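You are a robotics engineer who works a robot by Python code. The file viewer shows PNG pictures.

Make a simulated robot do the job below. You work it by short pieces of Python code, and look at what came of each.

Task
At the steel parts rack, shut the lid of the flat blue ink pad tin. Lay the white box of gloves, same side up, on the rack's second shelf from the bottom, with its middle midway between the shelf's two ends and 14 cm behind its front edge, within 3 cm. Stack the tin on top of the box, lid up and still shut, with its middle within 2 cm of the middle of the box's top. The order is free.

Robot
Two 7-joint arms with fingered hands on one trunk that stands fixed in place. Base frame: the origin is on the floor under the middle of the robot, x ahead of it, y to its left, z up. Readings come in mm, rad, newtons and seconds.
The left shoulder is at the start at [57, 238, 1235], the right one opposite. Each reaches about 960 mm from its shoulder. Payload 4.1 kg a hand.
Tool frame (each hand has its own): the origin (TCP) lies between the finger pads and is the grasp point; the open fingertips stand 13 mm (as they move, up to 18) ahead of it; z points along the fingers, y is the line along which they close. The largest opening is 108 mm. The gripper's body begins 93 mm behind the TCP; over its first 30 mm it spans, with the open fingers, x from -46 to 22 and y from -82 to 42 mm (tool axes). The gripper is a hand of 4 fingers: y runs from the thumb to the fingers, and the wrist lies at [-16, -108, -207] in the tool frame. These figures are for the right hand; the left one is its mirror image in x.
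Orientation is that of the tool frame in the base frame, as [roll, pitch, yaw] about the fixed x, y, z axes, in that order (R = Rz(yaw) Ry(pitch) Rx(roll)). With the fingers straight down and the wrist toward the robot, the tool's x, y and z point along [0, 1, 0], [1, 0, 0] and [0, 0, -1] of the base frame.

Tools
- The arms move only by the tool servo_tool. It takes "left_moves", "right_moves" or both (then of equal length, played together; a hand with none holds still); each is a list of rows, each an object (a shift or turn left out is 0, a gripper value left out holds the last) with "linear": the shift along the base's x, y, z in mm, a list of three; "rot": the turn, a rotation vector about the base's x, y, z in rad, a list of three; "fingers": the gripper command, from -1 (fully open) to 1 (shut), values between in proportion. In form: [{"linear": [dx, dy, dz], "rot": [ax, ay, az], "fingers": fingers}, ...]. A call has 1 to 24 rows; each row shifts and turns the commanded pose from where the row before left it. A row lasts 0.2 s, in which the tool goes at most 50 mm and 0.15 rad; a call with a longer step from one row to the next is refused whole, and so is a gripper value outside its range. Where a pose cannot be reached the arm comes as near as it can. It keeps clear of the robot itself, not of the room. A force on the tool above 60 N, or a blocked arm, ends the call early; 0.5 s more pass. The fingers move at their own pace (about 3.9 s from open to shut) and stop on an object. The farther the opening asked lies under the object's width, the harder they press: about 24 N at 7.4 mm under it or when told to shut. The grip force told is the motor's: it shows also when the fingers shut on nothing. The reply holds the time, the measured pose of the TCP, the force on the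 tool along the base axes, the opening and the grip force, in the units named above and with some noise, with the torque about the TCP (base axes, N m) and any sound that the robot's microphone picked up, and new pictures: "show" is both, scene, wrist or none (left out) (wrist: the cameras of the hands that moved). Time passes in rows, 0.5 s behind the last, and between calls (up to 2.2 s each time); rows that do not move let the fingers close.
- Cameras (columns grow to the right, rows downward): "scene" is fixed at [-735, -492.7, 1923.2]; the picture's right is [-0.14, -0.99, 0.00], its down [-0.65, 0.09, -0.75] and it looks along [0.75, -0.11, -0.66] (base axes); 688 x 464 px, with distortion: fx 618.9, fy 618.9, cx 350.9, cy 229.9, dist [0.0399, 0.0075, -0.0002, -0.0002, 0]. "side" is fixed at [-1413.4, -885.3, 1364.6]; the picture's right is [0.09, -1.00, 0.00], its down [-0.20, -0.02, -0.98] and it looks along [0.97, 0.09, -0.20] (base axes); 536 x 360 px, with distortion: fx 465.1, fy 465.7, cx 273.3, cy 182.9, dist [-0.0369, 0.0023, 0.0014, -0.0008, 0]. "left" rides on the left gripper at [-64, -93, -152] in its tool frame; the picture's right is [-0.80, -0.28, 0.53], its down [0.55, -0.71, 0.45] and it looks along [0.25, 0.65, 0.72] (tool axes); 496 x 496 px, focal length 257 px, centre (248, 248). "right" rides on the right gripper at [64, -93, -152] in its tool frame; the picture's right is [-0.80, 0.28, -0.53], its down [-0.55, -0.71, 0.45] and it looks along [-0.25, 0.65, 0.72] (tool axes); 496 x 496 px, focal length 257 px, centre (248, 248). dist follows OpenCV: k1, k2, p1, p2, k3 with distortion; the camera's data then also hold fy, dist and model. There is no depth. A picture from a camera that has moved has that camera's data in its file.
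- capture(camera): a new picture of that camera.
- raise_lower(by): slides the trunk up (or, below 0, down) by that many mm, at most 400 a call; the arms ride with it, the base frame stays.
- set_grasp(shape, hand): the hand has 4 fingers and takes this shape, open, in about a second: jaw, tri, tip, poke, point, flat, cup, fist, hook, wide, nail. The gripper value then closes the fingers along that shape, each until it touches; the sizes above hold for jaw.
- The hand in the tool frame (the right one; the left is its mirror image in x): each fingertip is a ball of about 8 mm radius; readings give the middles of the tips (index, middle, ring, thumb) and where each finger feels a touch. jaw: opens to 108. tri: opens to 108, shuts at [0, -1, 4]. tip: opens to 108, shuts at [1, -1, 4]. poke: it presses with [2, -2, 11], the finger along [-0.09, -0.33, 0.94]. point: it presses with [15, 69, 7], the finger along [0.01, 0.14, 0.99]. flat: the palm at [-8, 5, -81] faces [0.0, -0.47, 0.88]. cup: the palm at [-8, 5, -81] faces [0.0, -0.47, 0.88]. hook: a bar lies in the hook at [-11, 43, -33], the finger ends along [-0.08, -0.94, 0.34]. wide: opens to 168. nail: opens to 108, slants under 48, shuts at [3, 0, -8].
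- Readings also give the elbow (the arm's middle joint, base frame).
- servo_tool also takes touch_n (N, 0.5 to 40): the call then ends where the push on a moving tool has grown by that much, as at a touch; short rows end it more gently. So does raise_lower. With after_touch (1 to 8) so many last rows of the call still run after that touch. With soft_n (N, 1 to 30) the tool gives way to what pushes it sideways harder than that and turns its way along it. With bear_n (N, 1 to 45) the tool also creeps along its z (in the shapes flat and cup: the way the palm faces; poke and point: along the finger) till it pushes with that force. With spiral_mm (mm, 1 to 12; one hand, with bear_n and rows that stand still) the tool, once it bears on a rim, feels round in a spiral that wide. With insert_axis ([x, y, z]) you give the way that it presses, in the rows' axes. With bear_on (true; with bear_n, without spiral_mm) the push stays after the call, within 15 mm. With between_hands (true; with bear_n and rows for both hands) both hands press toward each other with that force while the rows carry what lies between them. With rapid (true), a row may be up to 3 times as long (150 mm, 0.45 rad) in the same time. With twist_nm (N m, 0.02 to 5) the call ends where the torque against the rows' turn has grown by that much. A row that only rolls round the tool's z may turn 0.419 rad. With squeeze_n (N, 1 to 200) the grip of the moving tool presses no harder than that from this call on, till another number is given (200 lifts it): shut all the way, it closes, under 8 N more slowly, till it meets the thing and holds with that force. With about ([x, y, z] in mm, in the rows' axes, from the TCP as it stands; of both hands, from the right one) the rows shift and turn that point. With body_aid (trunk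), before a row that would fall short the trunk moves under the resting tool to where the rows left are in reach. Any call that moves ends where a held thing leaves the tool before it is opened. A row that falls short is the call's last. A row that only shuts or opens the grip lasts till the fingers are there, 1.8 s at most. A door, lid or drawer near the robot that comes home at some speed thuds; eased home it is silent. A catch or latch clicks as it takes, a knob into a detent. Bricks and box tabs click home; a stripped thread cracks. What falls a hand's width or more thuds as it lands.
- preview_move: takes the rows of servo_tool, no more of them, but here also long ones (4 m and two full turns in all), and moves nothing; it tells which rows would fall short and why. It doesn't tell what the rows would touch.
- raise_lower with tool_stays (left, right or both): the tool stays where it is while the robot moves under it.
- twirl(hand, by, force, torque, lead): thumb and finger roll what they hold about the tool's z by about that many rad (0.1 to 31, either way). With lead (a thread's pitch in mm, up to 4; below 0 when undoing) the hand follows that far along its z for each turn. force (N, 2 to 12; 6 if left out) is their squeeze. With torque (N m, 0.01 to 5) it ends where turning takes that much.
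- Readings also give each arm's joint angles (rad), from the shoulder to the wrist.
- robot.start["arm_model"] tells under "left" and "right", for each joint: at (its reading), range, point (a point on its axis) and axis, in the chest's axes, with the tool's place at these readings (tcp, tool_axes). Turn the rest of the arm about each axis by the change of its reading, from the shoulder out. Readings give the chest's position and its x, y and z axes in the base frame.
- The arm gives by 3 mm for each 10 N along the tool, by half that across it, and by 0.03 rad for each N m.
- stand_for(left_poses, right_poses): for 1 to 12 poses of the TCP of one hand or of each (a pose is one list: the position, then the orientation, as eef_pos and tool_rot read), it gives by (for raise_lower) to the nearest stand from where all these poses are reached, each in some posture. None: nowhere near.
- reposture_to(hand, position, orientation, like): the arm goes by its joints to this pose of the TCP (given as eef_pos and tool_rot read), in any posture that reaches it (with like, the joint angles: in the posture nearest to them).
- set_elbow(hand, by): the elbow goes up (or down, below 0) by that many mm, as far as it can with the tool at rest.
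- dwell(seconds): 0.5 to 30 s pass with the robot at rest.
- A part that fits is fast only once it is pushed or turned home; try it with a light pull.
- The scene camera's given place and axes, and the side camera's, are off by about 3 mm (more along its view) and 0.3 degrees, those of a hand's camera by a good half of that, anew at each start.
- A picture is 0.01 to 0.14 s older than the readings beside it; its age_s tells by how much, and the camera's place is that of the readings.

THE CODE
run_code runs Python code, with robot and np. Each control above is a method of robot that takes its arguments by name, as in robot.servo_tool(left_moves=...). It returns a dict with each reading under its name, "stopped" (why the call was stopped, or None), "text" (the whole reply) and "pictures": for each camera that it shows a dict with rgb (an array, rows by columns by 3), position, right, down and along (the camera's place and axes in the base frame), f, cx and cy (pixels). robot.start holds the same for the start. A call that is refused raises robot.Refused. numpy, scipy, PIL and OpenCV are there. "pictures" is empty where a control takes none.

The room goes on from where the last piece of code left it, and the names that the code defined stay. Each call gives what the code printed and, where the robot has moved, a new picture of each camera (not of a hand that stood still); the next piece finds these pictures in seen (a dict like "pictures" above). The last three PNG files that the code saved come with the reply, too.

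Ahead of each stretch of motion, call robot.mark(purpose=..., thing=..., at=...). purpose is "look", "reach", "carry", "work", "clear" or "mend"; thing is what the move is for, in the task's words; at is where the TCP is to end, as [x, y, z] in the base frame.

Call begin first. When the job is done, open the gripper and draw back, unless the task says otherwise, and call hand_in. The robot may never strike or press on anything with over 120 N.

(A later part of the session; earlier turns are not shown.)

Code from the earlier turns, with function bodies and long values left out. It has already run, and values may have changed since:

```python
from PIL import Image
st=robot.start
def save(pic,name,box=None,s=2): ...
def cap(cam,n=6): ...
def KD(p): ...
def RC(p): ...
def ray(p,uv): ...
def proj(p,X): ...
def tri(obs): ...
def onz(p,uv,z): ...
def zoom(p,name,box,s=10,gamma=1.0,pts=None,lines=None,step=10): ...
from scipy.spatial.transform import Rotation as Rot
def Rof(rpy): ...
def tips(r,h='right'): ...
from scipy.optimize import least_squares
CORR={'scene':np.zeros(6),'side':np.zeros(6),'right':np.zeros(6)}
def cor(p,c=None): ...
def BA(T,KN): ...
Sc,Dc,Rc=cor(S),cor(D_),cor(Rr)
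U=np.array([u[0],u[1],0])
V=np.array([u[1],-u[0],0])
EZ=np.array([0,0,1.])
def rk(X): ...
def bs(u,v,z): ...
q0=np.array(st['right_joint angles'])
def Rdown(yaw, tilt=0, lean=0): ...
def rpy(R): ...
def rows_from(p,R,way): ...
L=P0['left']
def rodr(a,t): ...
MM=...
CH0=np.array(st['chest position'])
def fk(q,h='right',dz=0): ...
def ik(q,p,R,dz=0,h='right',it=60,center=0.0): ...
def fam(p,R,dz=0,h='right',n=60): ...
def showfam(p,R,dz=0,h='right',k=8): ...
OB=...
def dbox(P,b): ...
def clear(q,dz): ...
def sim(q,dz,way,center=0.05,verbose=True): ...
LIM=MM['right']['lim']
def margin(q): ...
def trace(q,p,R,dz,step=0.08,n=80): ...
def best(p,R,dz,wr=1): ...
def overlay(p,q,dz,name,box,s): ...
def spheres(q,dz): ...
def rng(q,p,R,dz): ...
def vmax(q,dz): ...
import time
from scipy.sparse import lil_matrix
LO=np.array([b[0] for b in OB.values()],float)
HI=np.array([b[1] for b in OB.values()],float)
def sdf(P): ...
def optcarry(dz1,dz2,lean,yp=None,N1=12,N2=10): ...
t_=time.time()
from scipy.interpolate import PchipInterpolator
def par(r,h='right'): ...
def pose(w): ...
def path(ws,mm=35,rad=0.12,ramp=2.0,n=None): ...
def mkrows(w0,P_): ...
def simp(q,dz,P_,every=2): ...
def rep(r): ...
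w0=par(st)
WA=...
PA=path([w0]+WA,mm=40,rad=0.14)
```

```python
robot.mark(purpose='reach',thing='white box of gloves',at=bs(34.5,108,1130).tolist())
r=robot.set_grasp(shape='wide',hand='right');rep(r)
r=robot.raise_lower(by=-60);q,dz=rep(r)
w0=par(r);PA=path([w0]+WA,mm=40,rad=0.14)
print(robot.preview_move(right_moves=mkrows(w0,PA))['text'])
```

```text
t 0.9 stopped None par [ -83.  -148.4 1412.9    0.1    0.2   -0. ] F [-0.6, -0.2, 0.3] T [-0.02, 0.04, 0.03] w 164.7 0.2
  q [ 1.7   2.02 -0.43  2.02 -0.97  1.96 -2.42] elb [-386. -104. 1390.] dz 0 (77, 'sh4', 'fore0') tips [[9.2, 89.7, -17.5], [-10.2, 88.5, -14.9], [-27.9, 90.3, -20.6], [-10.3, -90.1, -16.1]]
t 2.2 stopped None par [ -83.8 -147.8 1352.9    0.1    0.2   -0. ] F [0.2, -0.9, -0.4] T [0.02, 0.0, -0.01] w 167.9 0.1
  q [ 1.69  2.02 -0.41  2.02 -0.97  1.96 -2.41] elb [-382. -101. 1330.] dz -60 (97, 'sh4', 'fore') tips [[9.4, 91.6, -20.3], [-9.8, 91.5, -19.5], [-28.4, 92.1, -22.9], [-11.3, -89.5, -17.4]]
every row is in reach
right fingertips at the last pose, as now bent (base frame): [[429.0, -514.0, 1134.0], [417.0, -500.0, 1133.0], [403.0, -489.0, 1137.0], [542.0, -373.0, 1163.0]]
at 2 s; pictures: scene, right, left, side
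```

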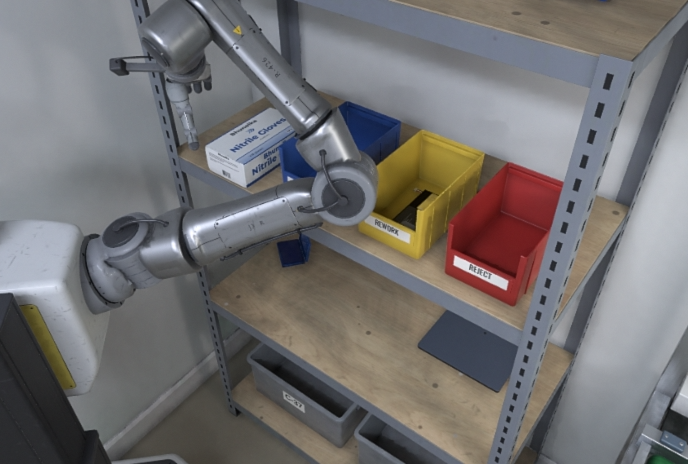

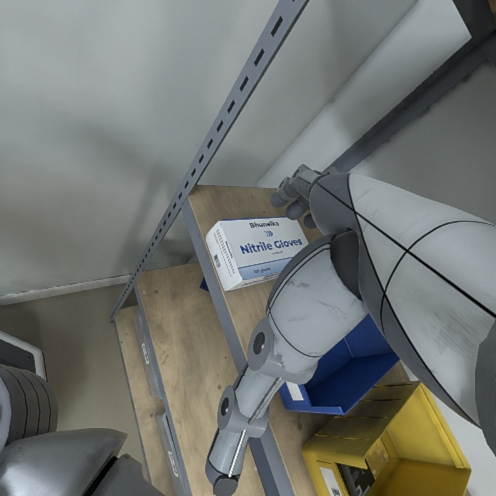

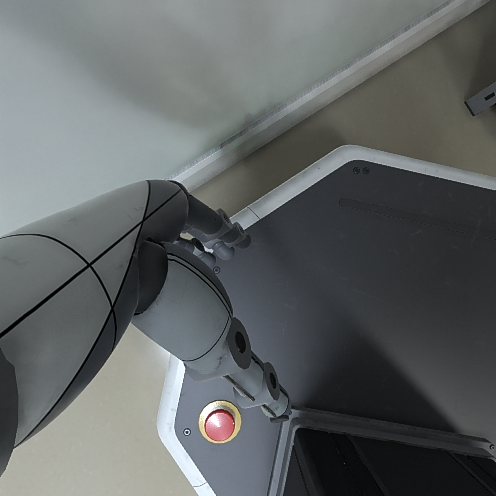

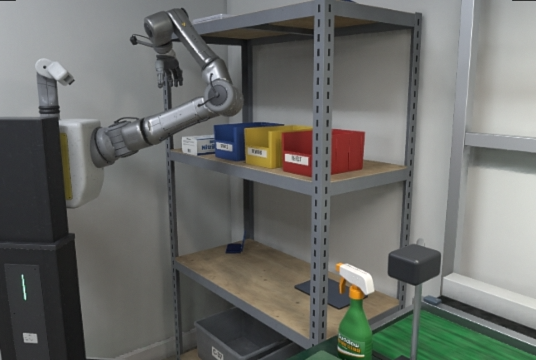

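```python
def capc(cam,n=5):
    p=cap(cam,n);p['name']=cam;return cor(p)
def boxlines(c,ax,half):
    L_=[];sg=[(a,b) for a in(-1,1) for b in(-1,1)]
    for i in range(3):
        j,k=[m for m in range(3) if m!=i]
        for a,b in sg:
            o=c+a*half[j]*ax[j]+b*half[k]*ax[k];L_.append((o-half[i]*ax[i],o+half[i]*ax[i]))
    return L_
R1=capc('right');S1=capc('scene')
BL=boxlines(bs(34.5,108,1131),[U,V,EZ],[58.5,105,32])
zoom(R1,'a.png',(185,190,325,310),7,0.9,lines=BL);zoom(S1,'b.png',(190,90,320,200),7,0.9,lines=BL)
```

```text
at 2 s; pictures: a.png, b.png
```

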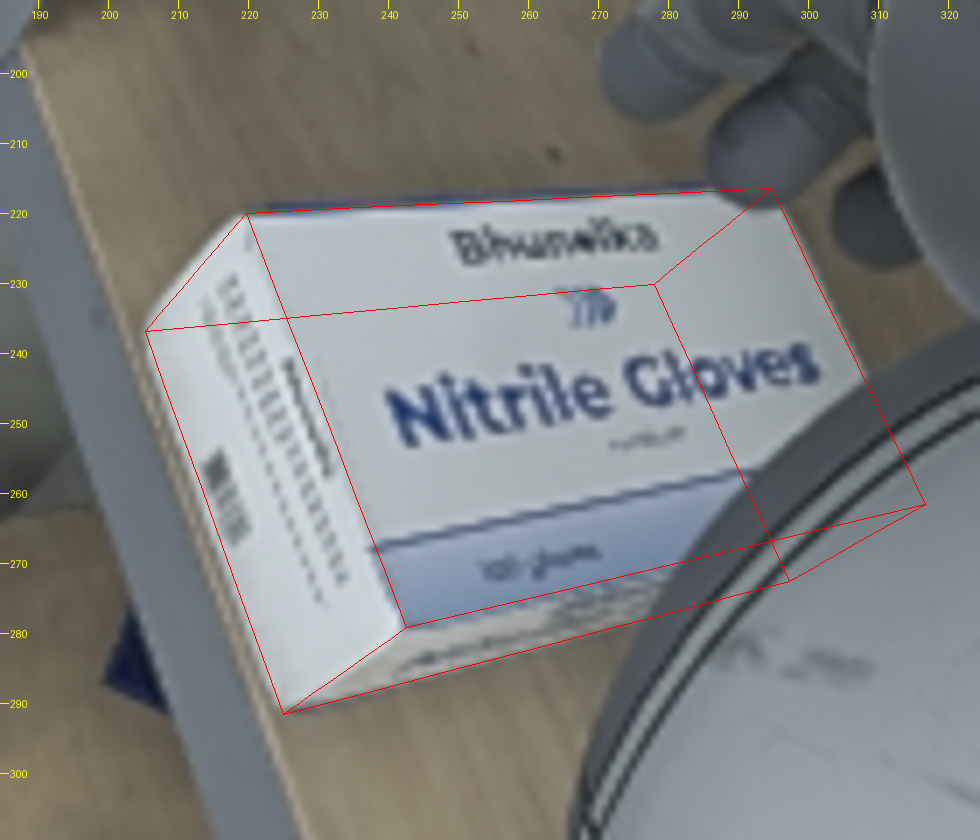

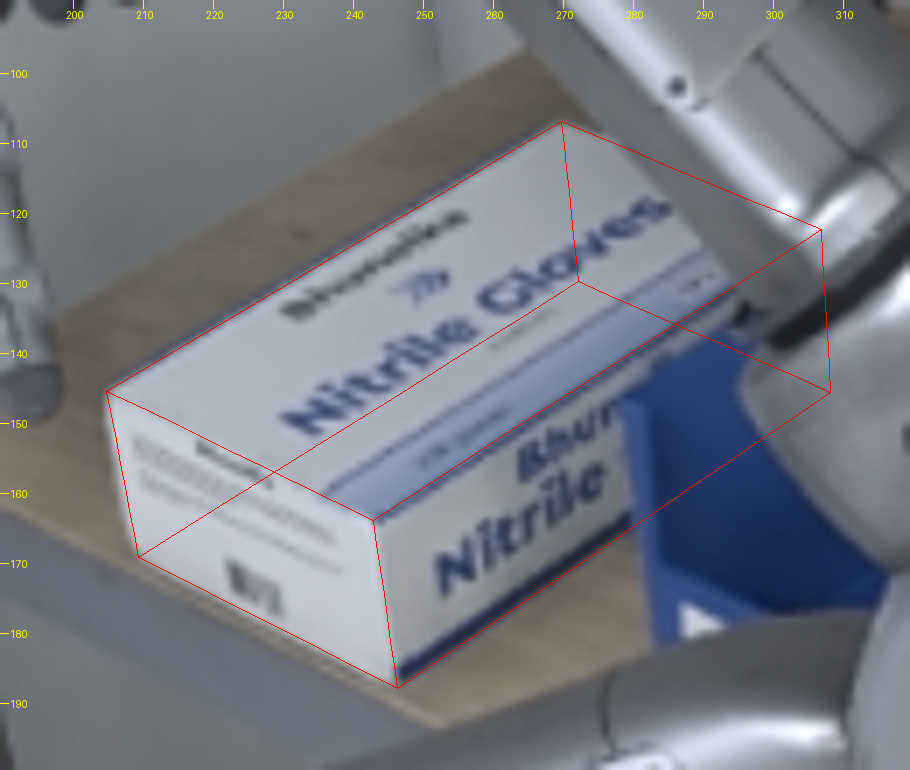

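```python
WA=[(-62,-108,1225,-28,0,10,-1),(-5,-38,1190,-58,0,13,-1),(36,55,1184,-97,0,13,-1),(36,107,1170,-125,0,12,-0.9),(36,117,1129,-135.1,0,10,-0.75)]
w0=np.r_[par(r),-1];PA=path([w0]+WA,mm=40,rad=0.14)
rows=mkrows(w0,PA);pv=robot.preview_move(right_moves=rows);print(pv['text'])
if 'every row' in pv['text']:
    robot.mark(purpose='reach',thing='white box of gloves',at=pose(WA[-1])[0].tolist())
    r=robot.servo_tool(right_moves=rows);q,dz=rep(r);print(rk(tips(r)))
```

```text
every row is in reach
right fingertips at the last pose, as now bent (base frame): [[437.0, -520.0, 1133.0], [424.0, -506.0, 1132.0], [410.0, -494.0, 1136.0], [550.0, -379.0, 1162.0]]
t 6.7 stopped None par [  37.4  115.4 1131.7 -135.2   -0.1   10.5] F [1.1, 1.2, 2.5] T [0.09, -0.05, 0.01] w 147.0 0.0
  q [ 2.08  1.5  -1.99  1.61 -1.3   1.94 -0.44] elb [-208.   -1. 1369.] dz -62 (58, 'postL', 'wr') tips [[8.7, 80.7, -9.2], [-10.2, 80.9, -9.2], [-28.6, 81.0, -12.7], [-10.4, -83.6, -9.0]]
   right_touch : [None, None, None, [-5.6, -61.2, -22.4]]
   right joints allow a turn about the tool's z of : [3.665, -2.443]
[[ -43.67  123.94 1126.  ]
 [ -43.84  105.04 1126.  ]
 [ -44.56   86.65 1129.46]
 [ 117.93  105.12 1155.83]]
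at 7 s; pictures: scene, right, side
```

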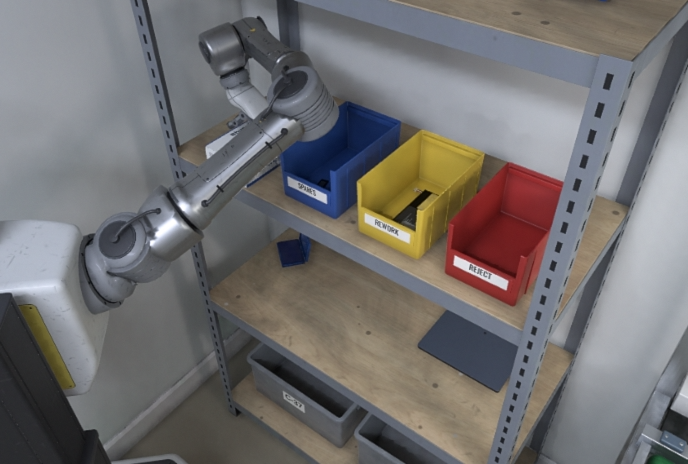

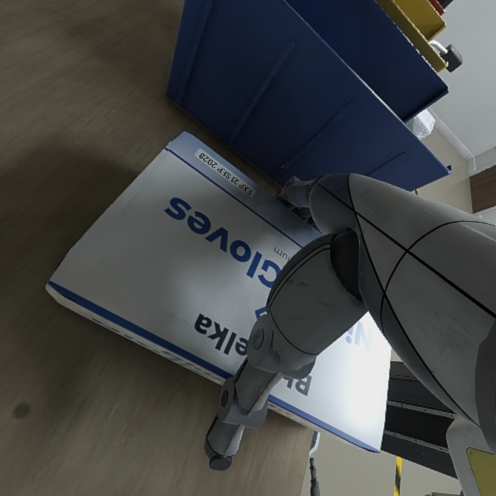

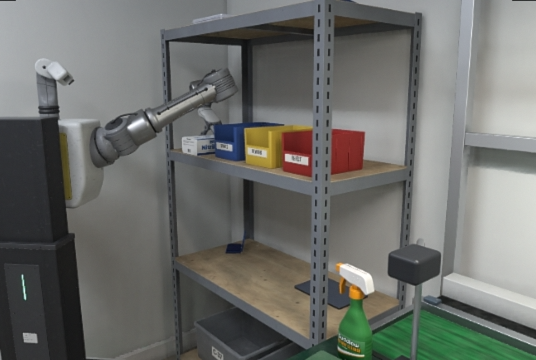

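```python
def totool(r,X): return (np.array(X)-r['right_eef_pos'])@Rof(r['right_tool_rot'])
for a,b,c in [((184,99),(240,376),(160.5,68)),((178,76),(285,342),(159.5,57))]:
    X,e=tri([(Sc,a),(Rc,b),(Dc,c)]);print(totool(st,X),e)
R2=capc('right')
BL=boxlines(bs(36,108,1131.5),[U,V,EZ],[60,105,32.5])
zoom(R2,'a.png',(20,100,420,496),2.6,0.7,lines=BL,pts=tips(r),step=50)
for uv in [(47,284),(185,131),(381,452)]: print(rk(onz(R2,uv,1164)))
D2=capc('side');zoom(D2,'b.png',(165,85,245,165),12,0.7,lines=BL,pts=tips(r))
```

```text
[ -4.41 -53.19 -18.37] [array([0.3, 1.3]), array([-2.5, -2.3]), array([ 0.4, -0.7])]
[ -0.73 -43.97 -55.28] [array([-0.2,  0.3]), array([-6.6, -0.5]), array([ 0.8, -0.7])]
[  89.32  209.95 1164.  ]
[ -25.36  210.26 1164.  ]
[  87.45    4.13 1164.  ]
at 7 s; pictures: a.png, b.png
```

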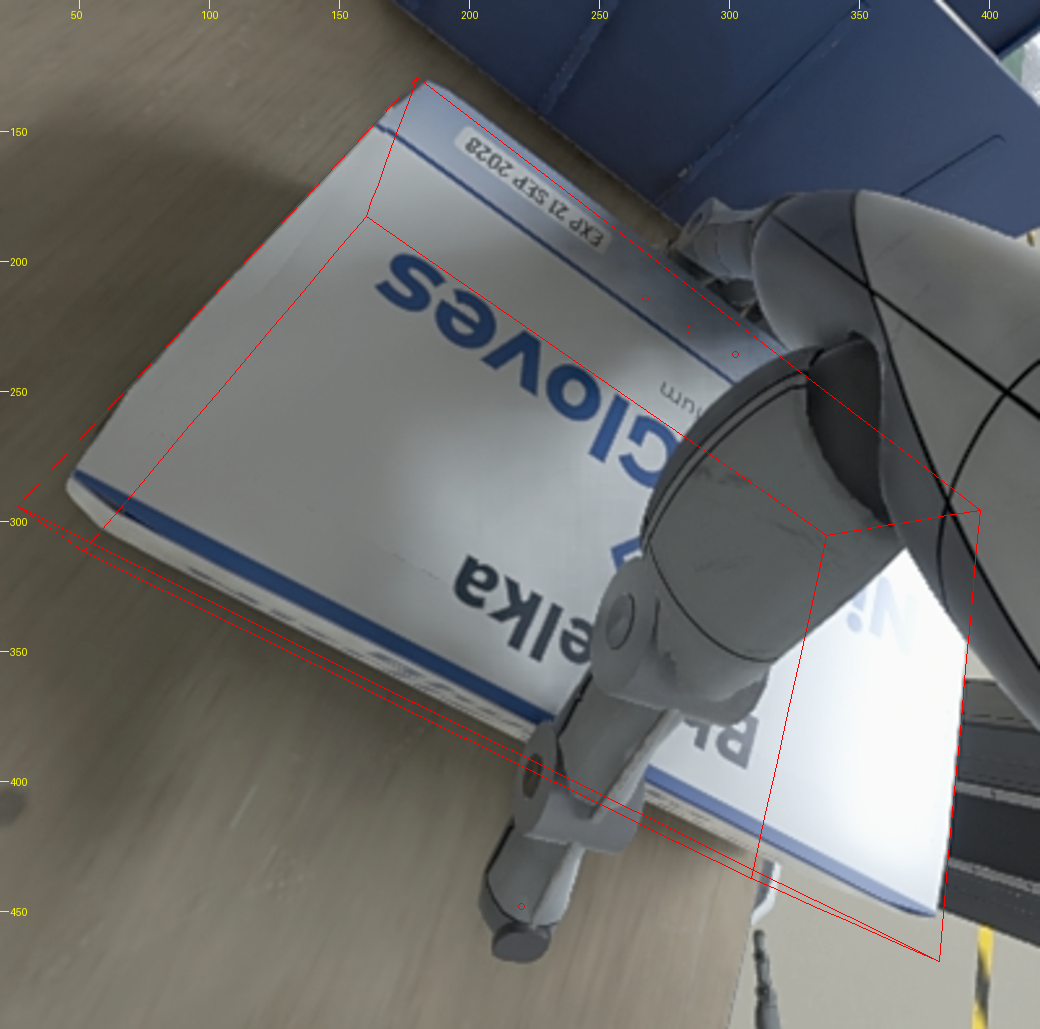

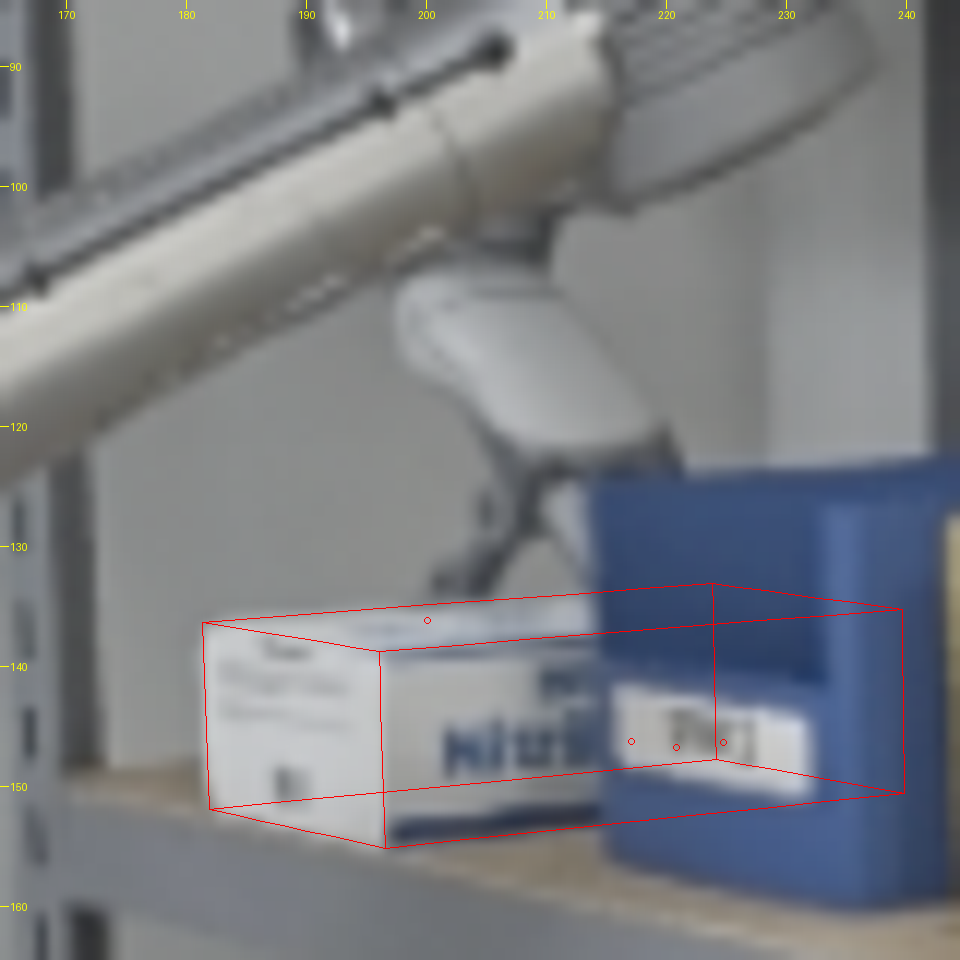

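```python
wc=np.array(WA[-1],float)
P_=np.array([(35,117,1138,-135.1,0,9,-0.72),(34,117,1145,-135.1,0,8,-0.6),(34,117,1145,-135.1,0,8,1)])
robot.mark(purpose='reach',thing='white box of gloves',at=pose(P_[-1])[0].tolist())
r=robot.servo_tool(right_moves=mkrows(wc,P_),squeeze_n=22);q,dz=rep(r);print(rk(tips(r)));wc=P_[-1]
```

```text
t 9.2 stopped None par [  33.8  117.1 1144.  -135.4   -0.3    8.1] F [0.1, 1.1, 1.6] T [-0.13, 0.16, 0.01] w 126.2 22.2
  q [ 2.09  1.48 -1.98  1.58 -1.31  2.   -0.46] elb [-204.   -0. 1374.] dz -61 (53, 'postL', 'wr') tips [[9.6, 69.1, -1.6], [-8.8, 69.6, 0.7], [-26.9, 69.3, -5.2], [-7.7, -63.6, -1.6]]
   right_touch : [[9.9, 59.7, -28.0], [-8.1, 63.3, 1.0], [-26.8, 63.4, -4.2], [-7.1, -58.6, -10.9]]
   right joints allow a turn about the tool's z of : [3.491, -2.443]
[[ -34.93  126.32 1135.84]
 [ -35.01  107.91 1133.61]
 [ -35.44   89.84 1139.6 ]
 [  96.55  109.84 1154.54]]
at 9 s; pictures: scene, right, side
```

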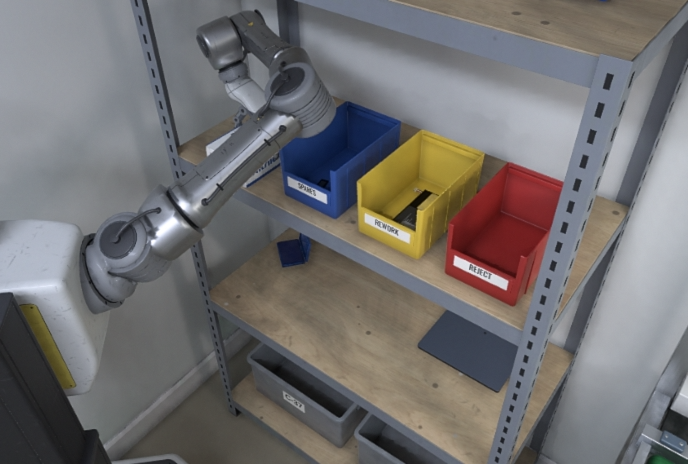

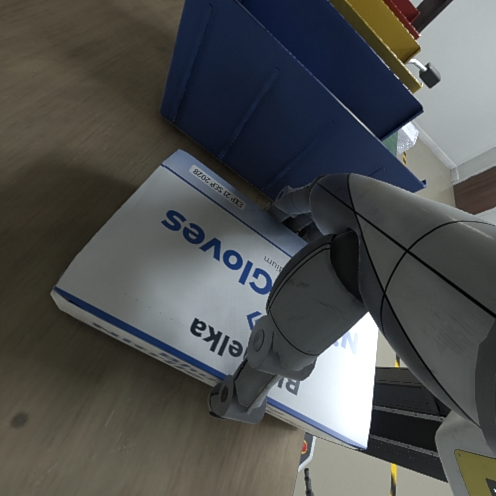

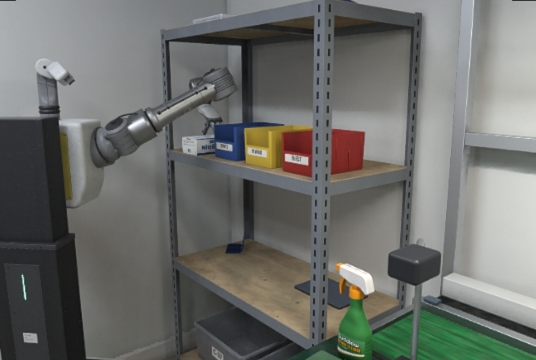

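```python
def ik(q,p,R,dz=0,h='right',it=60,center=0.0):
    lim=MM[h]['lim'];q=np.array(q,float);lo=lim[:,0]+.01;hi=lim[:,1]-.01
    for k in range(it):
        t,Rt,pts,ax=fk(q,h,dz)
        e=np.r_[(p-t)/300,Rot.from_matrix(R@Rt.T).as_rotvec()]
        if np.linalg.norm(e)<2e-4: break
        J=np.vstack([np.cross(ax,t-pts).T/300,ax.T]);free=np.ones(7)
        for _ in range(3):
            Jf=J*free;dq=Jf.T@np.linalg.solve(Jf@Jf.T+1e-4*np.eye(6),e)
            bad=((q<=lo+1e-9)&(dq<0))|((q>=hi-1e-9)&(dq>0))
            if not bad.any():break
            free[bad]=0
        dq*=min(1,0.2/max(np.abs(dq).max(),1e-9));q=np.clip(q+dq,lo,hi)
    return q,np.linalg.norm(e)
rg=r;Rg=capc('right')
bp=np.array([bs(u,v,z) for u in (-27,32,91) for v in np.linspace(3,212,9) for z in (1099,1164)]);bl=totool(rg,bp)
def boxclear(w):
    p,R=pose(w);B=rk(p+bl@R.T);return min((round(dbox(B,b).min()),k) for k,b in OB.items())
WC=[(34,117,1166,-135.1,0,8.5,1),(38,60,1172,-106,0,10,1),(25,-8,1176,-68,0,10,1),(-15,-62,1184,-51,0,10,1),(-75,-120,1205,-45,0,10,1)]
PC=path(WC,mm=25,rad=0.11)
qq=simp(q,dz,PC,2);print([boxclear(w) for w in PC]);print('vmax',vmax(qq,dz))
print(robot.preview_move(right_moves=mkrows(wc,np.vstack([WC[0],PC])))['text'])
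WD=[(-75,-120,805,-45,0,10,1),(-130,-30,740,-45,0,9,1),(-215,110,685,-45,0,8,1),(-235,140,660,-45,0,8,1)]
simp(qq,dz-400,path(WD),2)
ql=np.array(r['left_joint angles'])
def fl(x):
    t,R,pts,ax=fk(x,'left',dz);P=np.vstack([pts[3:],t+np.array([[0,70,10],[0,-70,10],[-64,-93,-152]])@R.T])
    return np.r_[x-ql,np.maximum(715-P[:,2],0)/5,np.maximum(rk(P)[:,0]-255,0)/5,np.maximum(100-P[4:,0],0)/5,np.maximum(60-P[4:,1],0)/5,max(x[3]-2.3,0)*10]
xl=least_squares(fl,ql).x;t,R,pts,ax=fk(xl,'left',dz);print(xl,t,R,pts,rk(pts))
```

```text
0 [  34.5  114.  1166.4 -133.6    0.     8.6    1. ] [ 2.2   1.47 -2.07  1.57 -1.29  2.   -0.5 ] [-205.   -8. 1392.] (51, 'postL', 'wr') 
2 [  36.9   93.  1168.8 -123.1    0.     9.4    1. ] [ 2.23  1.51 -2.04  1.68 -1.32  1.98 -0.6 ] [-218.  -13. 1393.] (40, 'postL', 'wr') 
4 [  37.9   69.7 1171.2 -111.1    0.     9.9    1. ] [ 2.27  1.54 -2.01  1.79 -1.36  1.96 -0.72] [-233.  -18. 1392.] (44, 'postL', 'wr') 
6 [  37.6   47.9 1172.8  -99.2    0.    10.     1. ] [ 2.3   1.58 -1.98  1.89 -1.39  1.93 -0.85] [-246.  -23. 1390.] (47, 'postL', 'cam') 
8 [  34.7   28.6 1173.8  -87.2    0.    10.     1. ] [ 2.32  1.62 -1.95  1.99 -1.42  1.9  -1.  ] [-262.  -29. 1386.] (43, 'postL', 'cam') 
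10 [  29.3    7.5 1174.9  -75.2    0.    10.     1. ] [ 2.35  1.68 -1.92  2.08 -1.44  1.87 -1.15] [-280.  -35. 1378.] (54, 'postL', 'cam') 
12 [  18.9  -20.2 1177.2  -63.2    0.    10.     1. ] [ 2.39  1.74 -1.88  2.18 -1.43  1.85 -1.3 ] [-301.  -42. 1367.] (89, 'postL', 'cam') 
14 [  -9.2  -55.4 1182.7  -52.2    0.    10.     1. ] [ 2.46  1.86 -1.83  2.29 -1.39  1.88 -1.45] [-335.  -55. 1343.] (78, 'bins', 'elbow') 
16 [ -40.9  -89.6 1191.8  -47.1    0.    10.     1. ] [ 2.54  1.95 -1.76  2.37 -1.31  1.96 -1.52] [-359.  -67. 1320.] (67, 'bins', 'elbow') 
18 [ -70.6 -116.4 1203.2  -45.     0.    10.     1. ] [ 2.09  2.03 -1.19  2.4  -1.18  2.   -1.58] [-383.  -89. 1310.] (78, 'bins', 'elbow') 
19 [ -75. -120. 1205.  -45.    0.   10.    1.] [ 2.02  2.05 -1.1   2.4  -1.16  2.   -1.59] [-387.  -94. 1310.] (83, 'bins', 'elbow') 
[(21, 'sh3'), (22, 'sh3'), (23, 'sh3'), (24, 'sh3'), (25, 'sh3'), (26, 'sh3'), (26, 'sh3'), (27, 'sh3'), (27, 'sh3'), (28, 'sh3'), (26, 'bins'), (25, 'bins'), (26, 'bins'), (28, 'bins'), (35, 'bins'), (42, 'sh3'), (54, 'sh3'), (69, 'sh3'), (80, 'sh3'), (84, 'sh3')]
vmax -26.275841399596914
every row is in reach
right fingertips at the last pose, as now bent (base frame): [[306.0, -399.0, 1195.0], [293.0, -412.0, 1193.0], [281.0, -425.0, 1199.0], [201.0, -319.0, 1218.0]]
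0 [ -78.6 -114.2  799.9  -45.     0.     9.9    1. ] [ 2.01  2.08 -1.12  2.41 -1.19  1.98 -1.62] [-394. -101.  905.] (79, 'sh3', 'fore') 
2 [-104.3  -72.1  766.3  -45.     0.     9.4    1. ] [ 1.95  2.26 -1.25  2.4  -1.35  1.85 -1.86] [-433. -148.  875.] (61, 'sh3', 'fore') 
4 [-135.9  -20.3  735.2  -45.     0.     8.9    1. ] [ 1.92  2.39 -1.41  2.33 -1.51  1.71 -2.08] [-454. -187.  854.] (53, 'sh3', 'fore') 
6 [-169.3   35.5  714.8  -45.     0.     8.4    1. ] [ 1.89  2.44 -1.54  2.19 -1.61  1.58 -2.27] [-461. -203.  845.] (62, 'sh3', 'fore') 
8 [-203.1   91.2  694.7  -45.     0.     8.     1. ] [ 1.88  2.45 -1.65  2.03 -1.67  1.45 -2.42] [-461. -203.  843.] (84, 'sh3', 'fore') 
10 [-231.2  134.4  665.3  -45.     0.     8.     1. ] [ 1.88  2.43 -1.78  1.89 -1.7   1.32 -2.53] [-459. -196.  842.] (115, 'sh3', 'fore') 
11 [-235.  140.  660.  -45.    0.    8.    1.] [ 1.88  2.42 -1.8   1.87 -1.7   1.3  -2.54] [-459. -195.  842.] (113, 'sh2', 'wrist') 
[-0.9   0.16 -0.19  2.32  1.42 -0.83  0.34] [219.25  77.68 741.83] [[-0.38  0.92  0.11]
 [-0.02  0.11 -0.99]
 [-0.92 -0.38 -0.02]] [[  70.7   164.3  1171.  ]
 [  53.58  235.55 1178.74]
 [ -35.38  241.34 1106.36]
 [-223.24  256.25  913.16]
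 [-123.05  257.87  867.35]
 [  90.45  270.66  773.  ]
 [ 125.86  230.78  759.31]] [[ 166.02 -618.27 1171.  ]
 [ 204.15 -680.84 1178.74]
 [ 145.19 -747.71 1106.36]
 [  22.58 -890.81  913.16]
 [  94.72 -821.28  867.35]
 [ 255.05 -679.72  773.  ]
 [ 252.01 -626.47  759.31]]
at 9 s; pictures: scene, side
```

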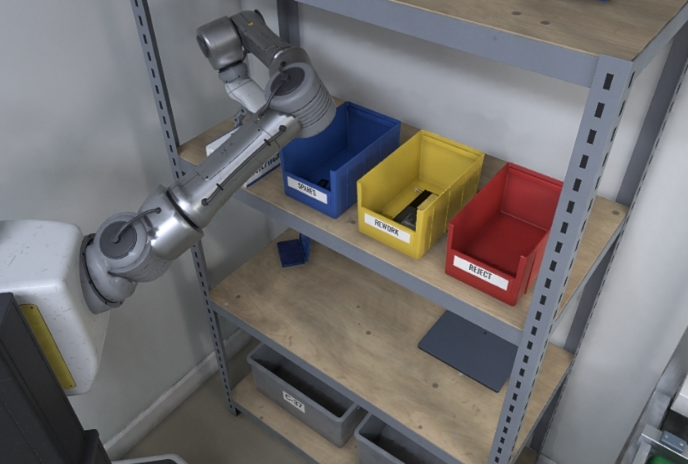

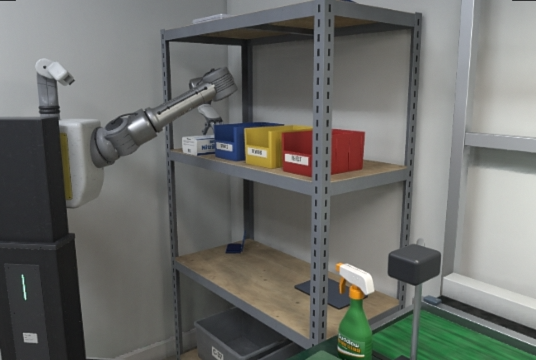

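```python
robot.mark(purpose='carry',thing='white box of gloves',at=bs(-235.5,138,645).tolist())
P_=path([wc,WC[0]],n=3)
r=robot.servo_tool(right_moves=mkrows(wc,P_));q,dz=rep(r);wc=P_[-1]
R3=capc('right')
a=np.dstack([Rg['rgb'][...,1],R3['rgb'][...,1],R3['rgb'][...,1]]);Image.fromarray(a).resize((992,992)).save('a.png')
```

```text
t 11.1 stopped None par [  33.8  116.1 1164.8 -135.4    0.     8.5] F [0.4, 0.0, -3.5] T [-0.02, -0.03, 0.0] w 123.1 22.4
  q [ 2.18  1.48 -2.05  1.56 -1.29  2.01 -0.47] elb [-207.   -9. 1387.] dz -60 (53, 'postL', 'wr') tips [[8.7, 69.7, -2.2], [-8.8, 69.6, 0.7], [-26.9, 69.3, -5.2], [-8.0, -63.5, -1.0]]
   right_touch : [[10.1, 60.1, -27.5], [-9.1, 63.7, 0.8], [-27.6, 63.3, -3.8], [-7.4, -58.7, -9.5]]
   right joints allow a turn about the tool's z of : [3.491, -2.443]
at 11 s; pictures: scene, right, side, a.png
```

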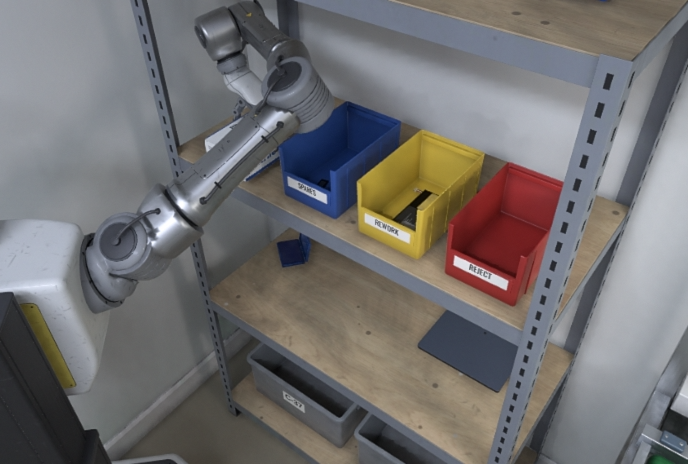

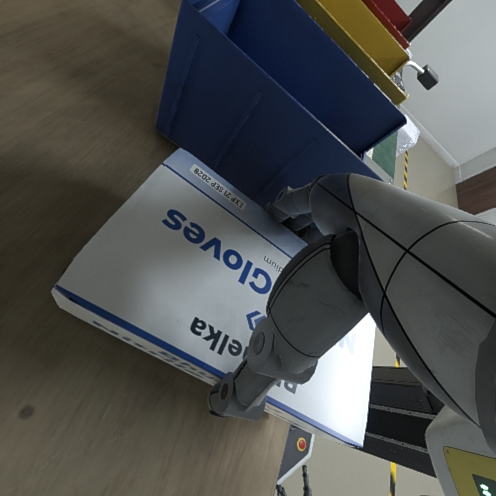

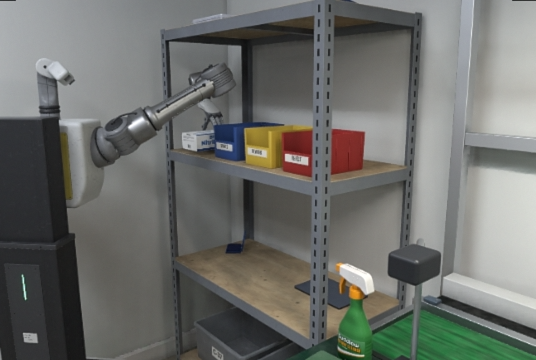

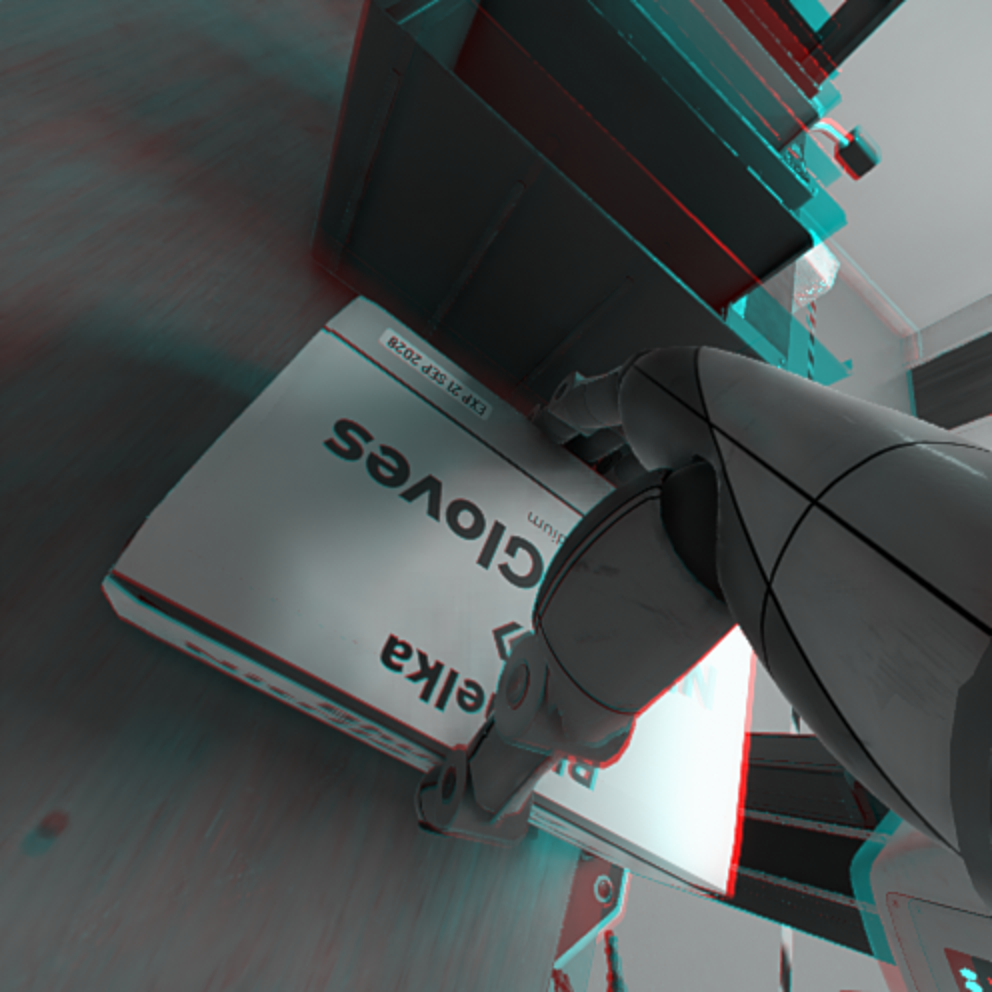

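```python
WC2=[wc,(38,56,1172,-106,0,10,1),(27,-15,1176,-70,0,10,1),(-20,-75,1183,-52,0,10,1),(-100,-122,1192,-45,0,10,1)]
PC=path(WC2,mm=25,rad=0.11);n=len(PC)
qq=simp(q,dz,PC,4);print(min(boxclear(w) for w in PC[3:]),'vmax',vmax(qq,dz),n)
ql=np.array(r['left_joint angles']);s_=np.linspace(0,1,n+1);s_=s_*s_*(3-2*s_)
LP=[fk(ql+(xl-ql)*s,'left',dz) for s in s_]
print('left umax',max(rk(np.vstack([a[2],a[0]]))[:,0].max() for a in LP))
lrows=rows_from(LP[0][0],LP[0][1],[a[:2] for a in LP[1:]]);rows=mkrows(wc,PC)
pv=robot.preview_move(right_moves=rows,left_moves=lrows);print(pv['text'])
if 'every row' in pv['text']:
    r=robot.servo_tool(right_moves=rows,left_moves=lrows);q,dz=rep(r);wc=PC[-1];print('vmax',vmax(q,dz),r['left_eef_pos'],r['left_elbow'])
```

```text
0 [  34.5  113.7 1166.4 -133.6    0.     8.6    1. ] [ 2.2   1.47 -2.07  1.57 -1.29  2.   -0.5 ] [-206.   -8. 1392.] (51, 'postL', 'wr') 
4 [  37.9   65.8 1171.2 -110.8    0.     9.9    1. ] [ 2.27  1.55 -2.01  1.8  -1.36  1.96 -0.71] [-234.  -19. 1392.] (44, 'postL', 'wr') 
8 [  34.7   19.9 1174.   -86.4    0.    10.     1. ] [ 2.33  1.63 -1.94  2.01 -1.41  1.91 -0.98] [-262.  -29. 1386.] (43, 'postL', 'cam') 
12 [  14.6  -37.7 1178.2  -62.1    0.    10.     1. ] [ 2.41  1.75 -1.86  2.22 -1.4   1.87 -1.27] [-304.  -44. 1367.] (93, 'bins', 'elbow') 
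16 [ -56.6 -101.5 1187.4  -47.2    0.    10.     1. ] [ 2.55  2.   -1.74  2.41 -1.29  1.99 -1.51] [-369.  -72. 1306.] (62, 'bins', 'elbow') 
19 [-100. -122. 1192.  -45.    0.   10.    1.] [ 2.08  2.16 -1.17  2.44 -1.18  2.   -1.67] [-414. -120. 1286.] (94, 'bins', 'elbow') 
(24, 'sh3') vmax -52.28884878295304 20
left umax 260.2348473468766
every row is in reach
left fingertips at the last pose, as now bent (base frame): [[279.0, 84.0, 728.0], [273.0, 83.0, 710.0], [265.0, 87.0, 693.0], [161.0, 71.0, 760.0]]
right fingertips at the last pose, as now bent (base frame): [[287.0, -416.0, 1182.0], [273.0, -428.0, 1179.0], [261.0, -441.0, 1185.0], [182.0, -335.0, 1204.0]]
t 16.4 stopped None par [-102.2 -122.2 1194.2  -45.1   -0.1   10.4] F [0.2, 0.5, -3.4] T [0.04, 0.03, -0.03] w 123.4 22.1
  q [ 2.08  2.16 -1.16  2.43 -1.17  2.01 -1.67] elb [-413. -119. 1286.] dz -61 (93, 'bins', 'elbow') tips [[8.8, 70.5, -2.6], [-8.8, 69.6, 0.7], [-26.7, 69.3, -4.0], [-6.2, -62.6, 0.5]]
   right_touch : [[9.5, 60.9, -27.5], [-8.8, 65.2, 2.3], [-26.8, 64.1, -2.9], [-6.9, -58.2, -10.0]]
   left joints allow a turn about the tool's z of : [0.0, -3.316]
   right joints allow a turn about the tool's z of : [5.061, -1.222]
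vmax -51.00781503307684 [218.7, 80.1, 741.7] [-201.6, 375.4, 926.3]
at 16 s; pictures: scene, right, left, side
```

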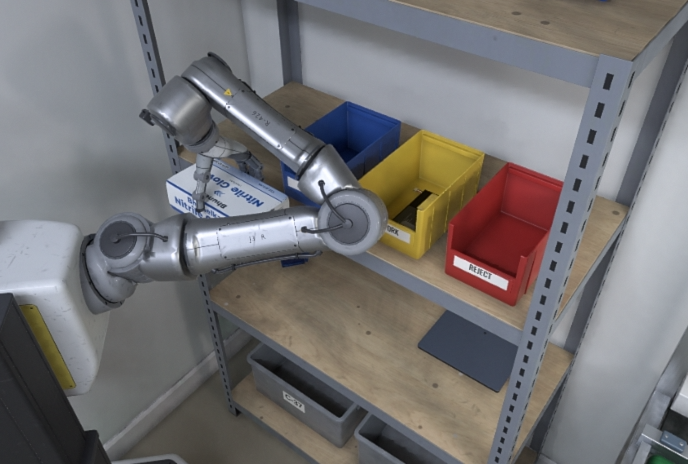

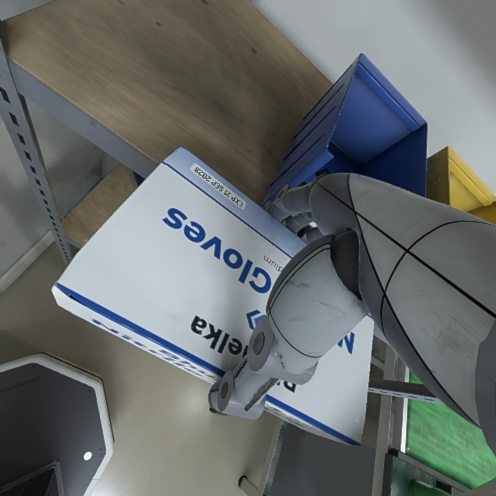

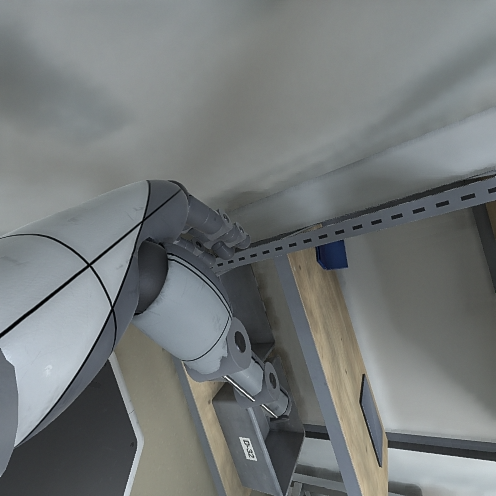

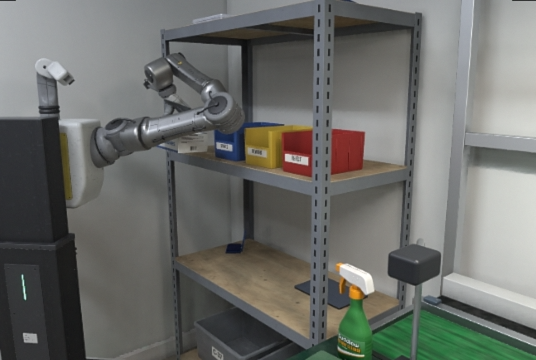

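```python
CORR['left']=np.zeros(6)
L1raw=cap('left',10);L1raw['name']='left';L1=cor(L1raw);R4=capc('right');S2=capc('scene');D3=capc('side')
for uv in [(281,424),(385,455),(410,402),(372,385)]:
    print(uv,[rk(onz(R4,uv,z)).round() for z in (200,850)])
ql=np.array(r['left_joint angles']);t,R,pts,ax=fk(ql,'left',dz);fe=pts[4]+ax[4]*((pts[5]-pts[4])@ax[4]);print(ql,pts[3:],fe,L1['position'])
print('estop',onz(L,(220,393),260))
zoom(L1,'a.png',(290,220,370,290),12,0.6)
zoom(R4,'b.png',(0,0,496,496),2,0.8,step=50)
```

```text
(281, 424) [array([-900., -155.,  200.]), array([-416., -174.,  850.])]
(385, 455) [array([-1609.,   -69.,   200.]), array([-727., -136.,  850.])]
(410, 402) [array([-1796.,   269.,   200.]), array([-809.,   12.,  850.])]
(372, 385) [array([-1448.,   233.,   200.]), array([-656.,   -3.,  850.])]
[-0.82  0.48 -0.41  2.33  1.47 -0.45  0.41] [[-201.59  372.87  926.09]
 [-109.54  338.49  876.27]
 [  89.13  271.19  773.07]
 [ 124.65  231.41  759.39]] [ 94.8  254.72 835.86] [140.3 220.8 840. ]
estop [-84.33 195.49 260.  ]
at 16 s; pictures: a.png, b.png
```

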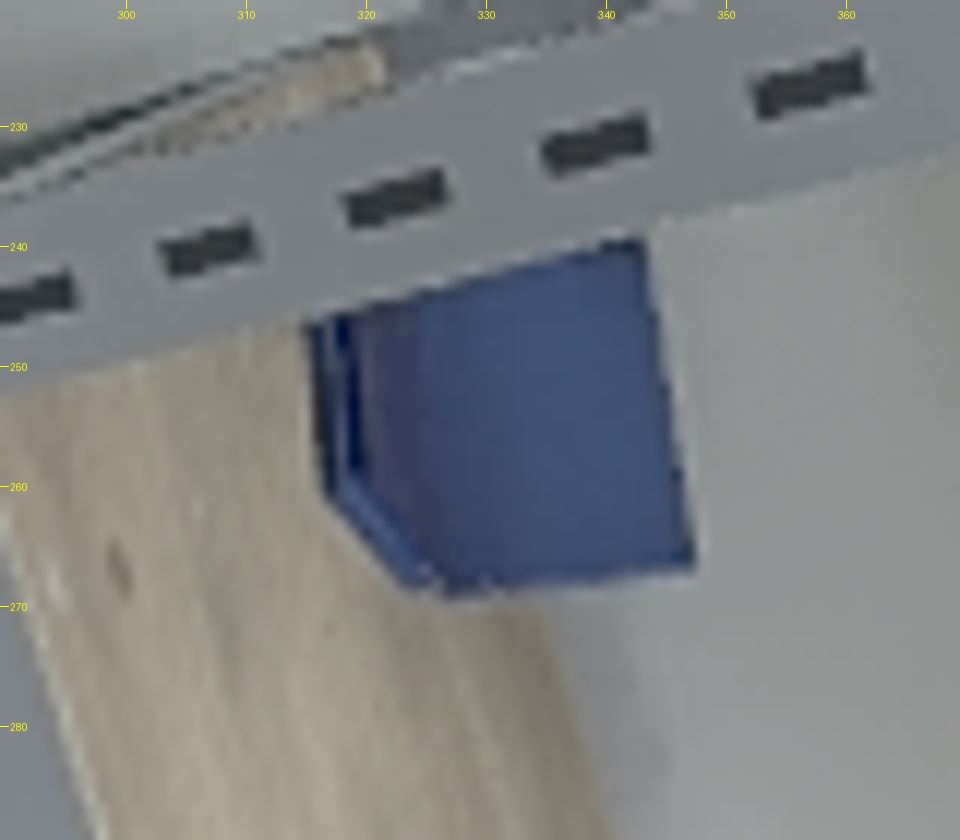

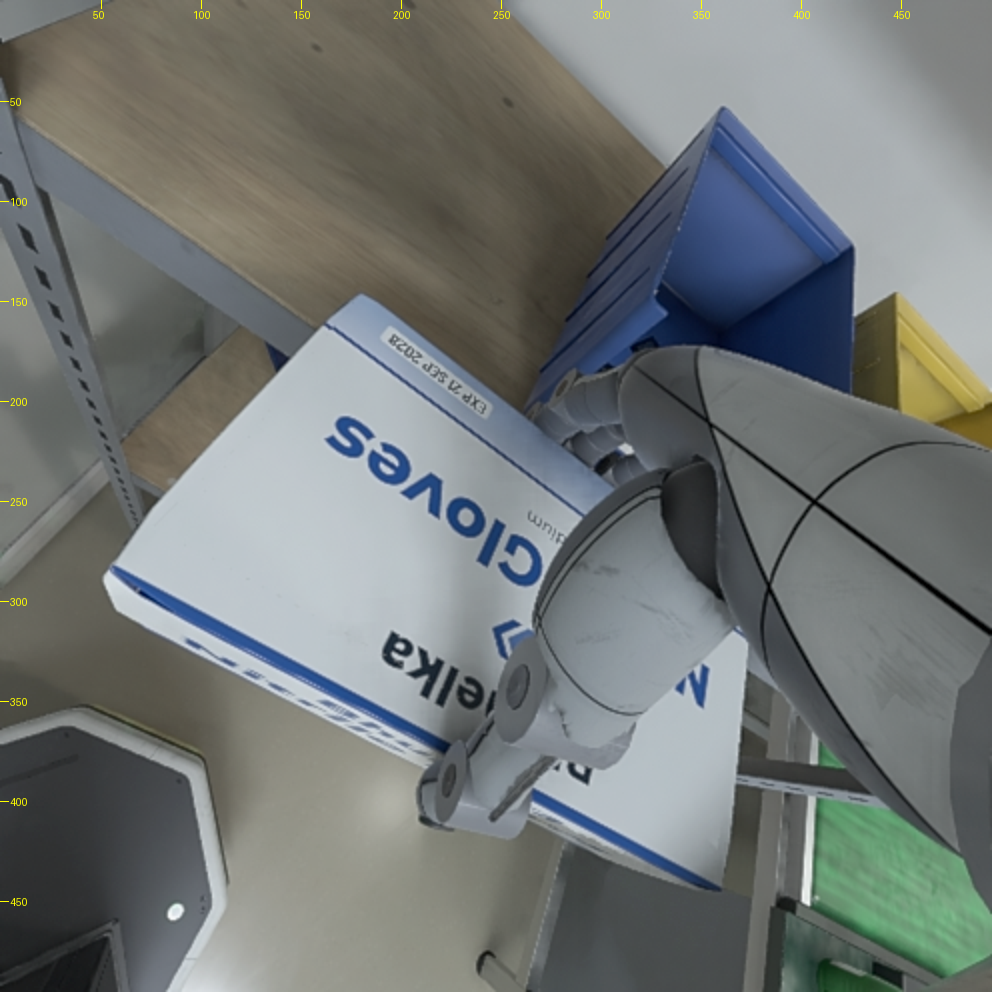

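```python
robot.mark(purpose='carry',thing='white box of gloves',at=bs(-235.5,138,645).tolist())
r=robot.raise_lower(by=-400);q,dz=rep(r);wc=wc.copy();wc[2]-=400;print(r['left_eef_pos'],r['left_contact_force'])
R5raw=cap('right',8);R5raw['name']='right';R5=cor(R5raw);S3=capc('scene');D4=capc('side')
cl=totool(rg,bs(32,107.5,1130));axl=np.array([U,V,EZ])@Rof(rg['right_tool_rot'])
def heldlines(r):
    R=Rof(r['right_tool_rot']);return boxlines(np.array(r['right_eef_pos'])+R@cl,axl@R.T,[58.5,105,32.5])
SH=[(bs(-714.5,0,599),bs(225.5,0,599)),(bs(225.5,0,599),bs(225.5,441,599)),(bs(-714.5,0,599),bs(-714.5,441,599)),(bs(-714.5,441,599),bs(225.5,441,599))]
zoom(R5,'a.png',(0,0,496,496),2,0.8,step=50,lines=heldlines(r)+SH)
zoom(S3,'b.png',(150,200,500,464),3,0.8,step=50,lines=heldlines(r)+SH)
zoom(D4,'c.png',(100,130,340,340),4,0.8,step=50,lines=heldlines(r)+SH)
```

```text
t 21.7 stopped None par [-100.3 -123.4  793.6  -45.1   -0.1   10.3] F [0.1, 1.1, -4.3] T [0.0, -0.02, -0.03] w 122.3 21.7
  q [ 2.07  2.16 -1.15  2.43 -1.17  2.01 -1.67] elb [-413. -118.  884.] dz -462 (91, 'sh3', 'fore') tips [[8.8, 70.5, -2.6], [-9.2, 68.5, 2.0], [-26.9, 69.2, -3.0], [-7.2, -62.7, 0.2]]
   right_touch : [[10.0, 61.3, -26.3], [-9.6, 64.3, 3.1], [-26.6, 64.2, -2.7], [-7.0, -57.7, -9.6]]
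[218.3, 79.7, 343.1] [-0.3, -1.0, 0.4]
at 22 s; pictures: scene, right, left, side, a.png, b.png, c.png
```

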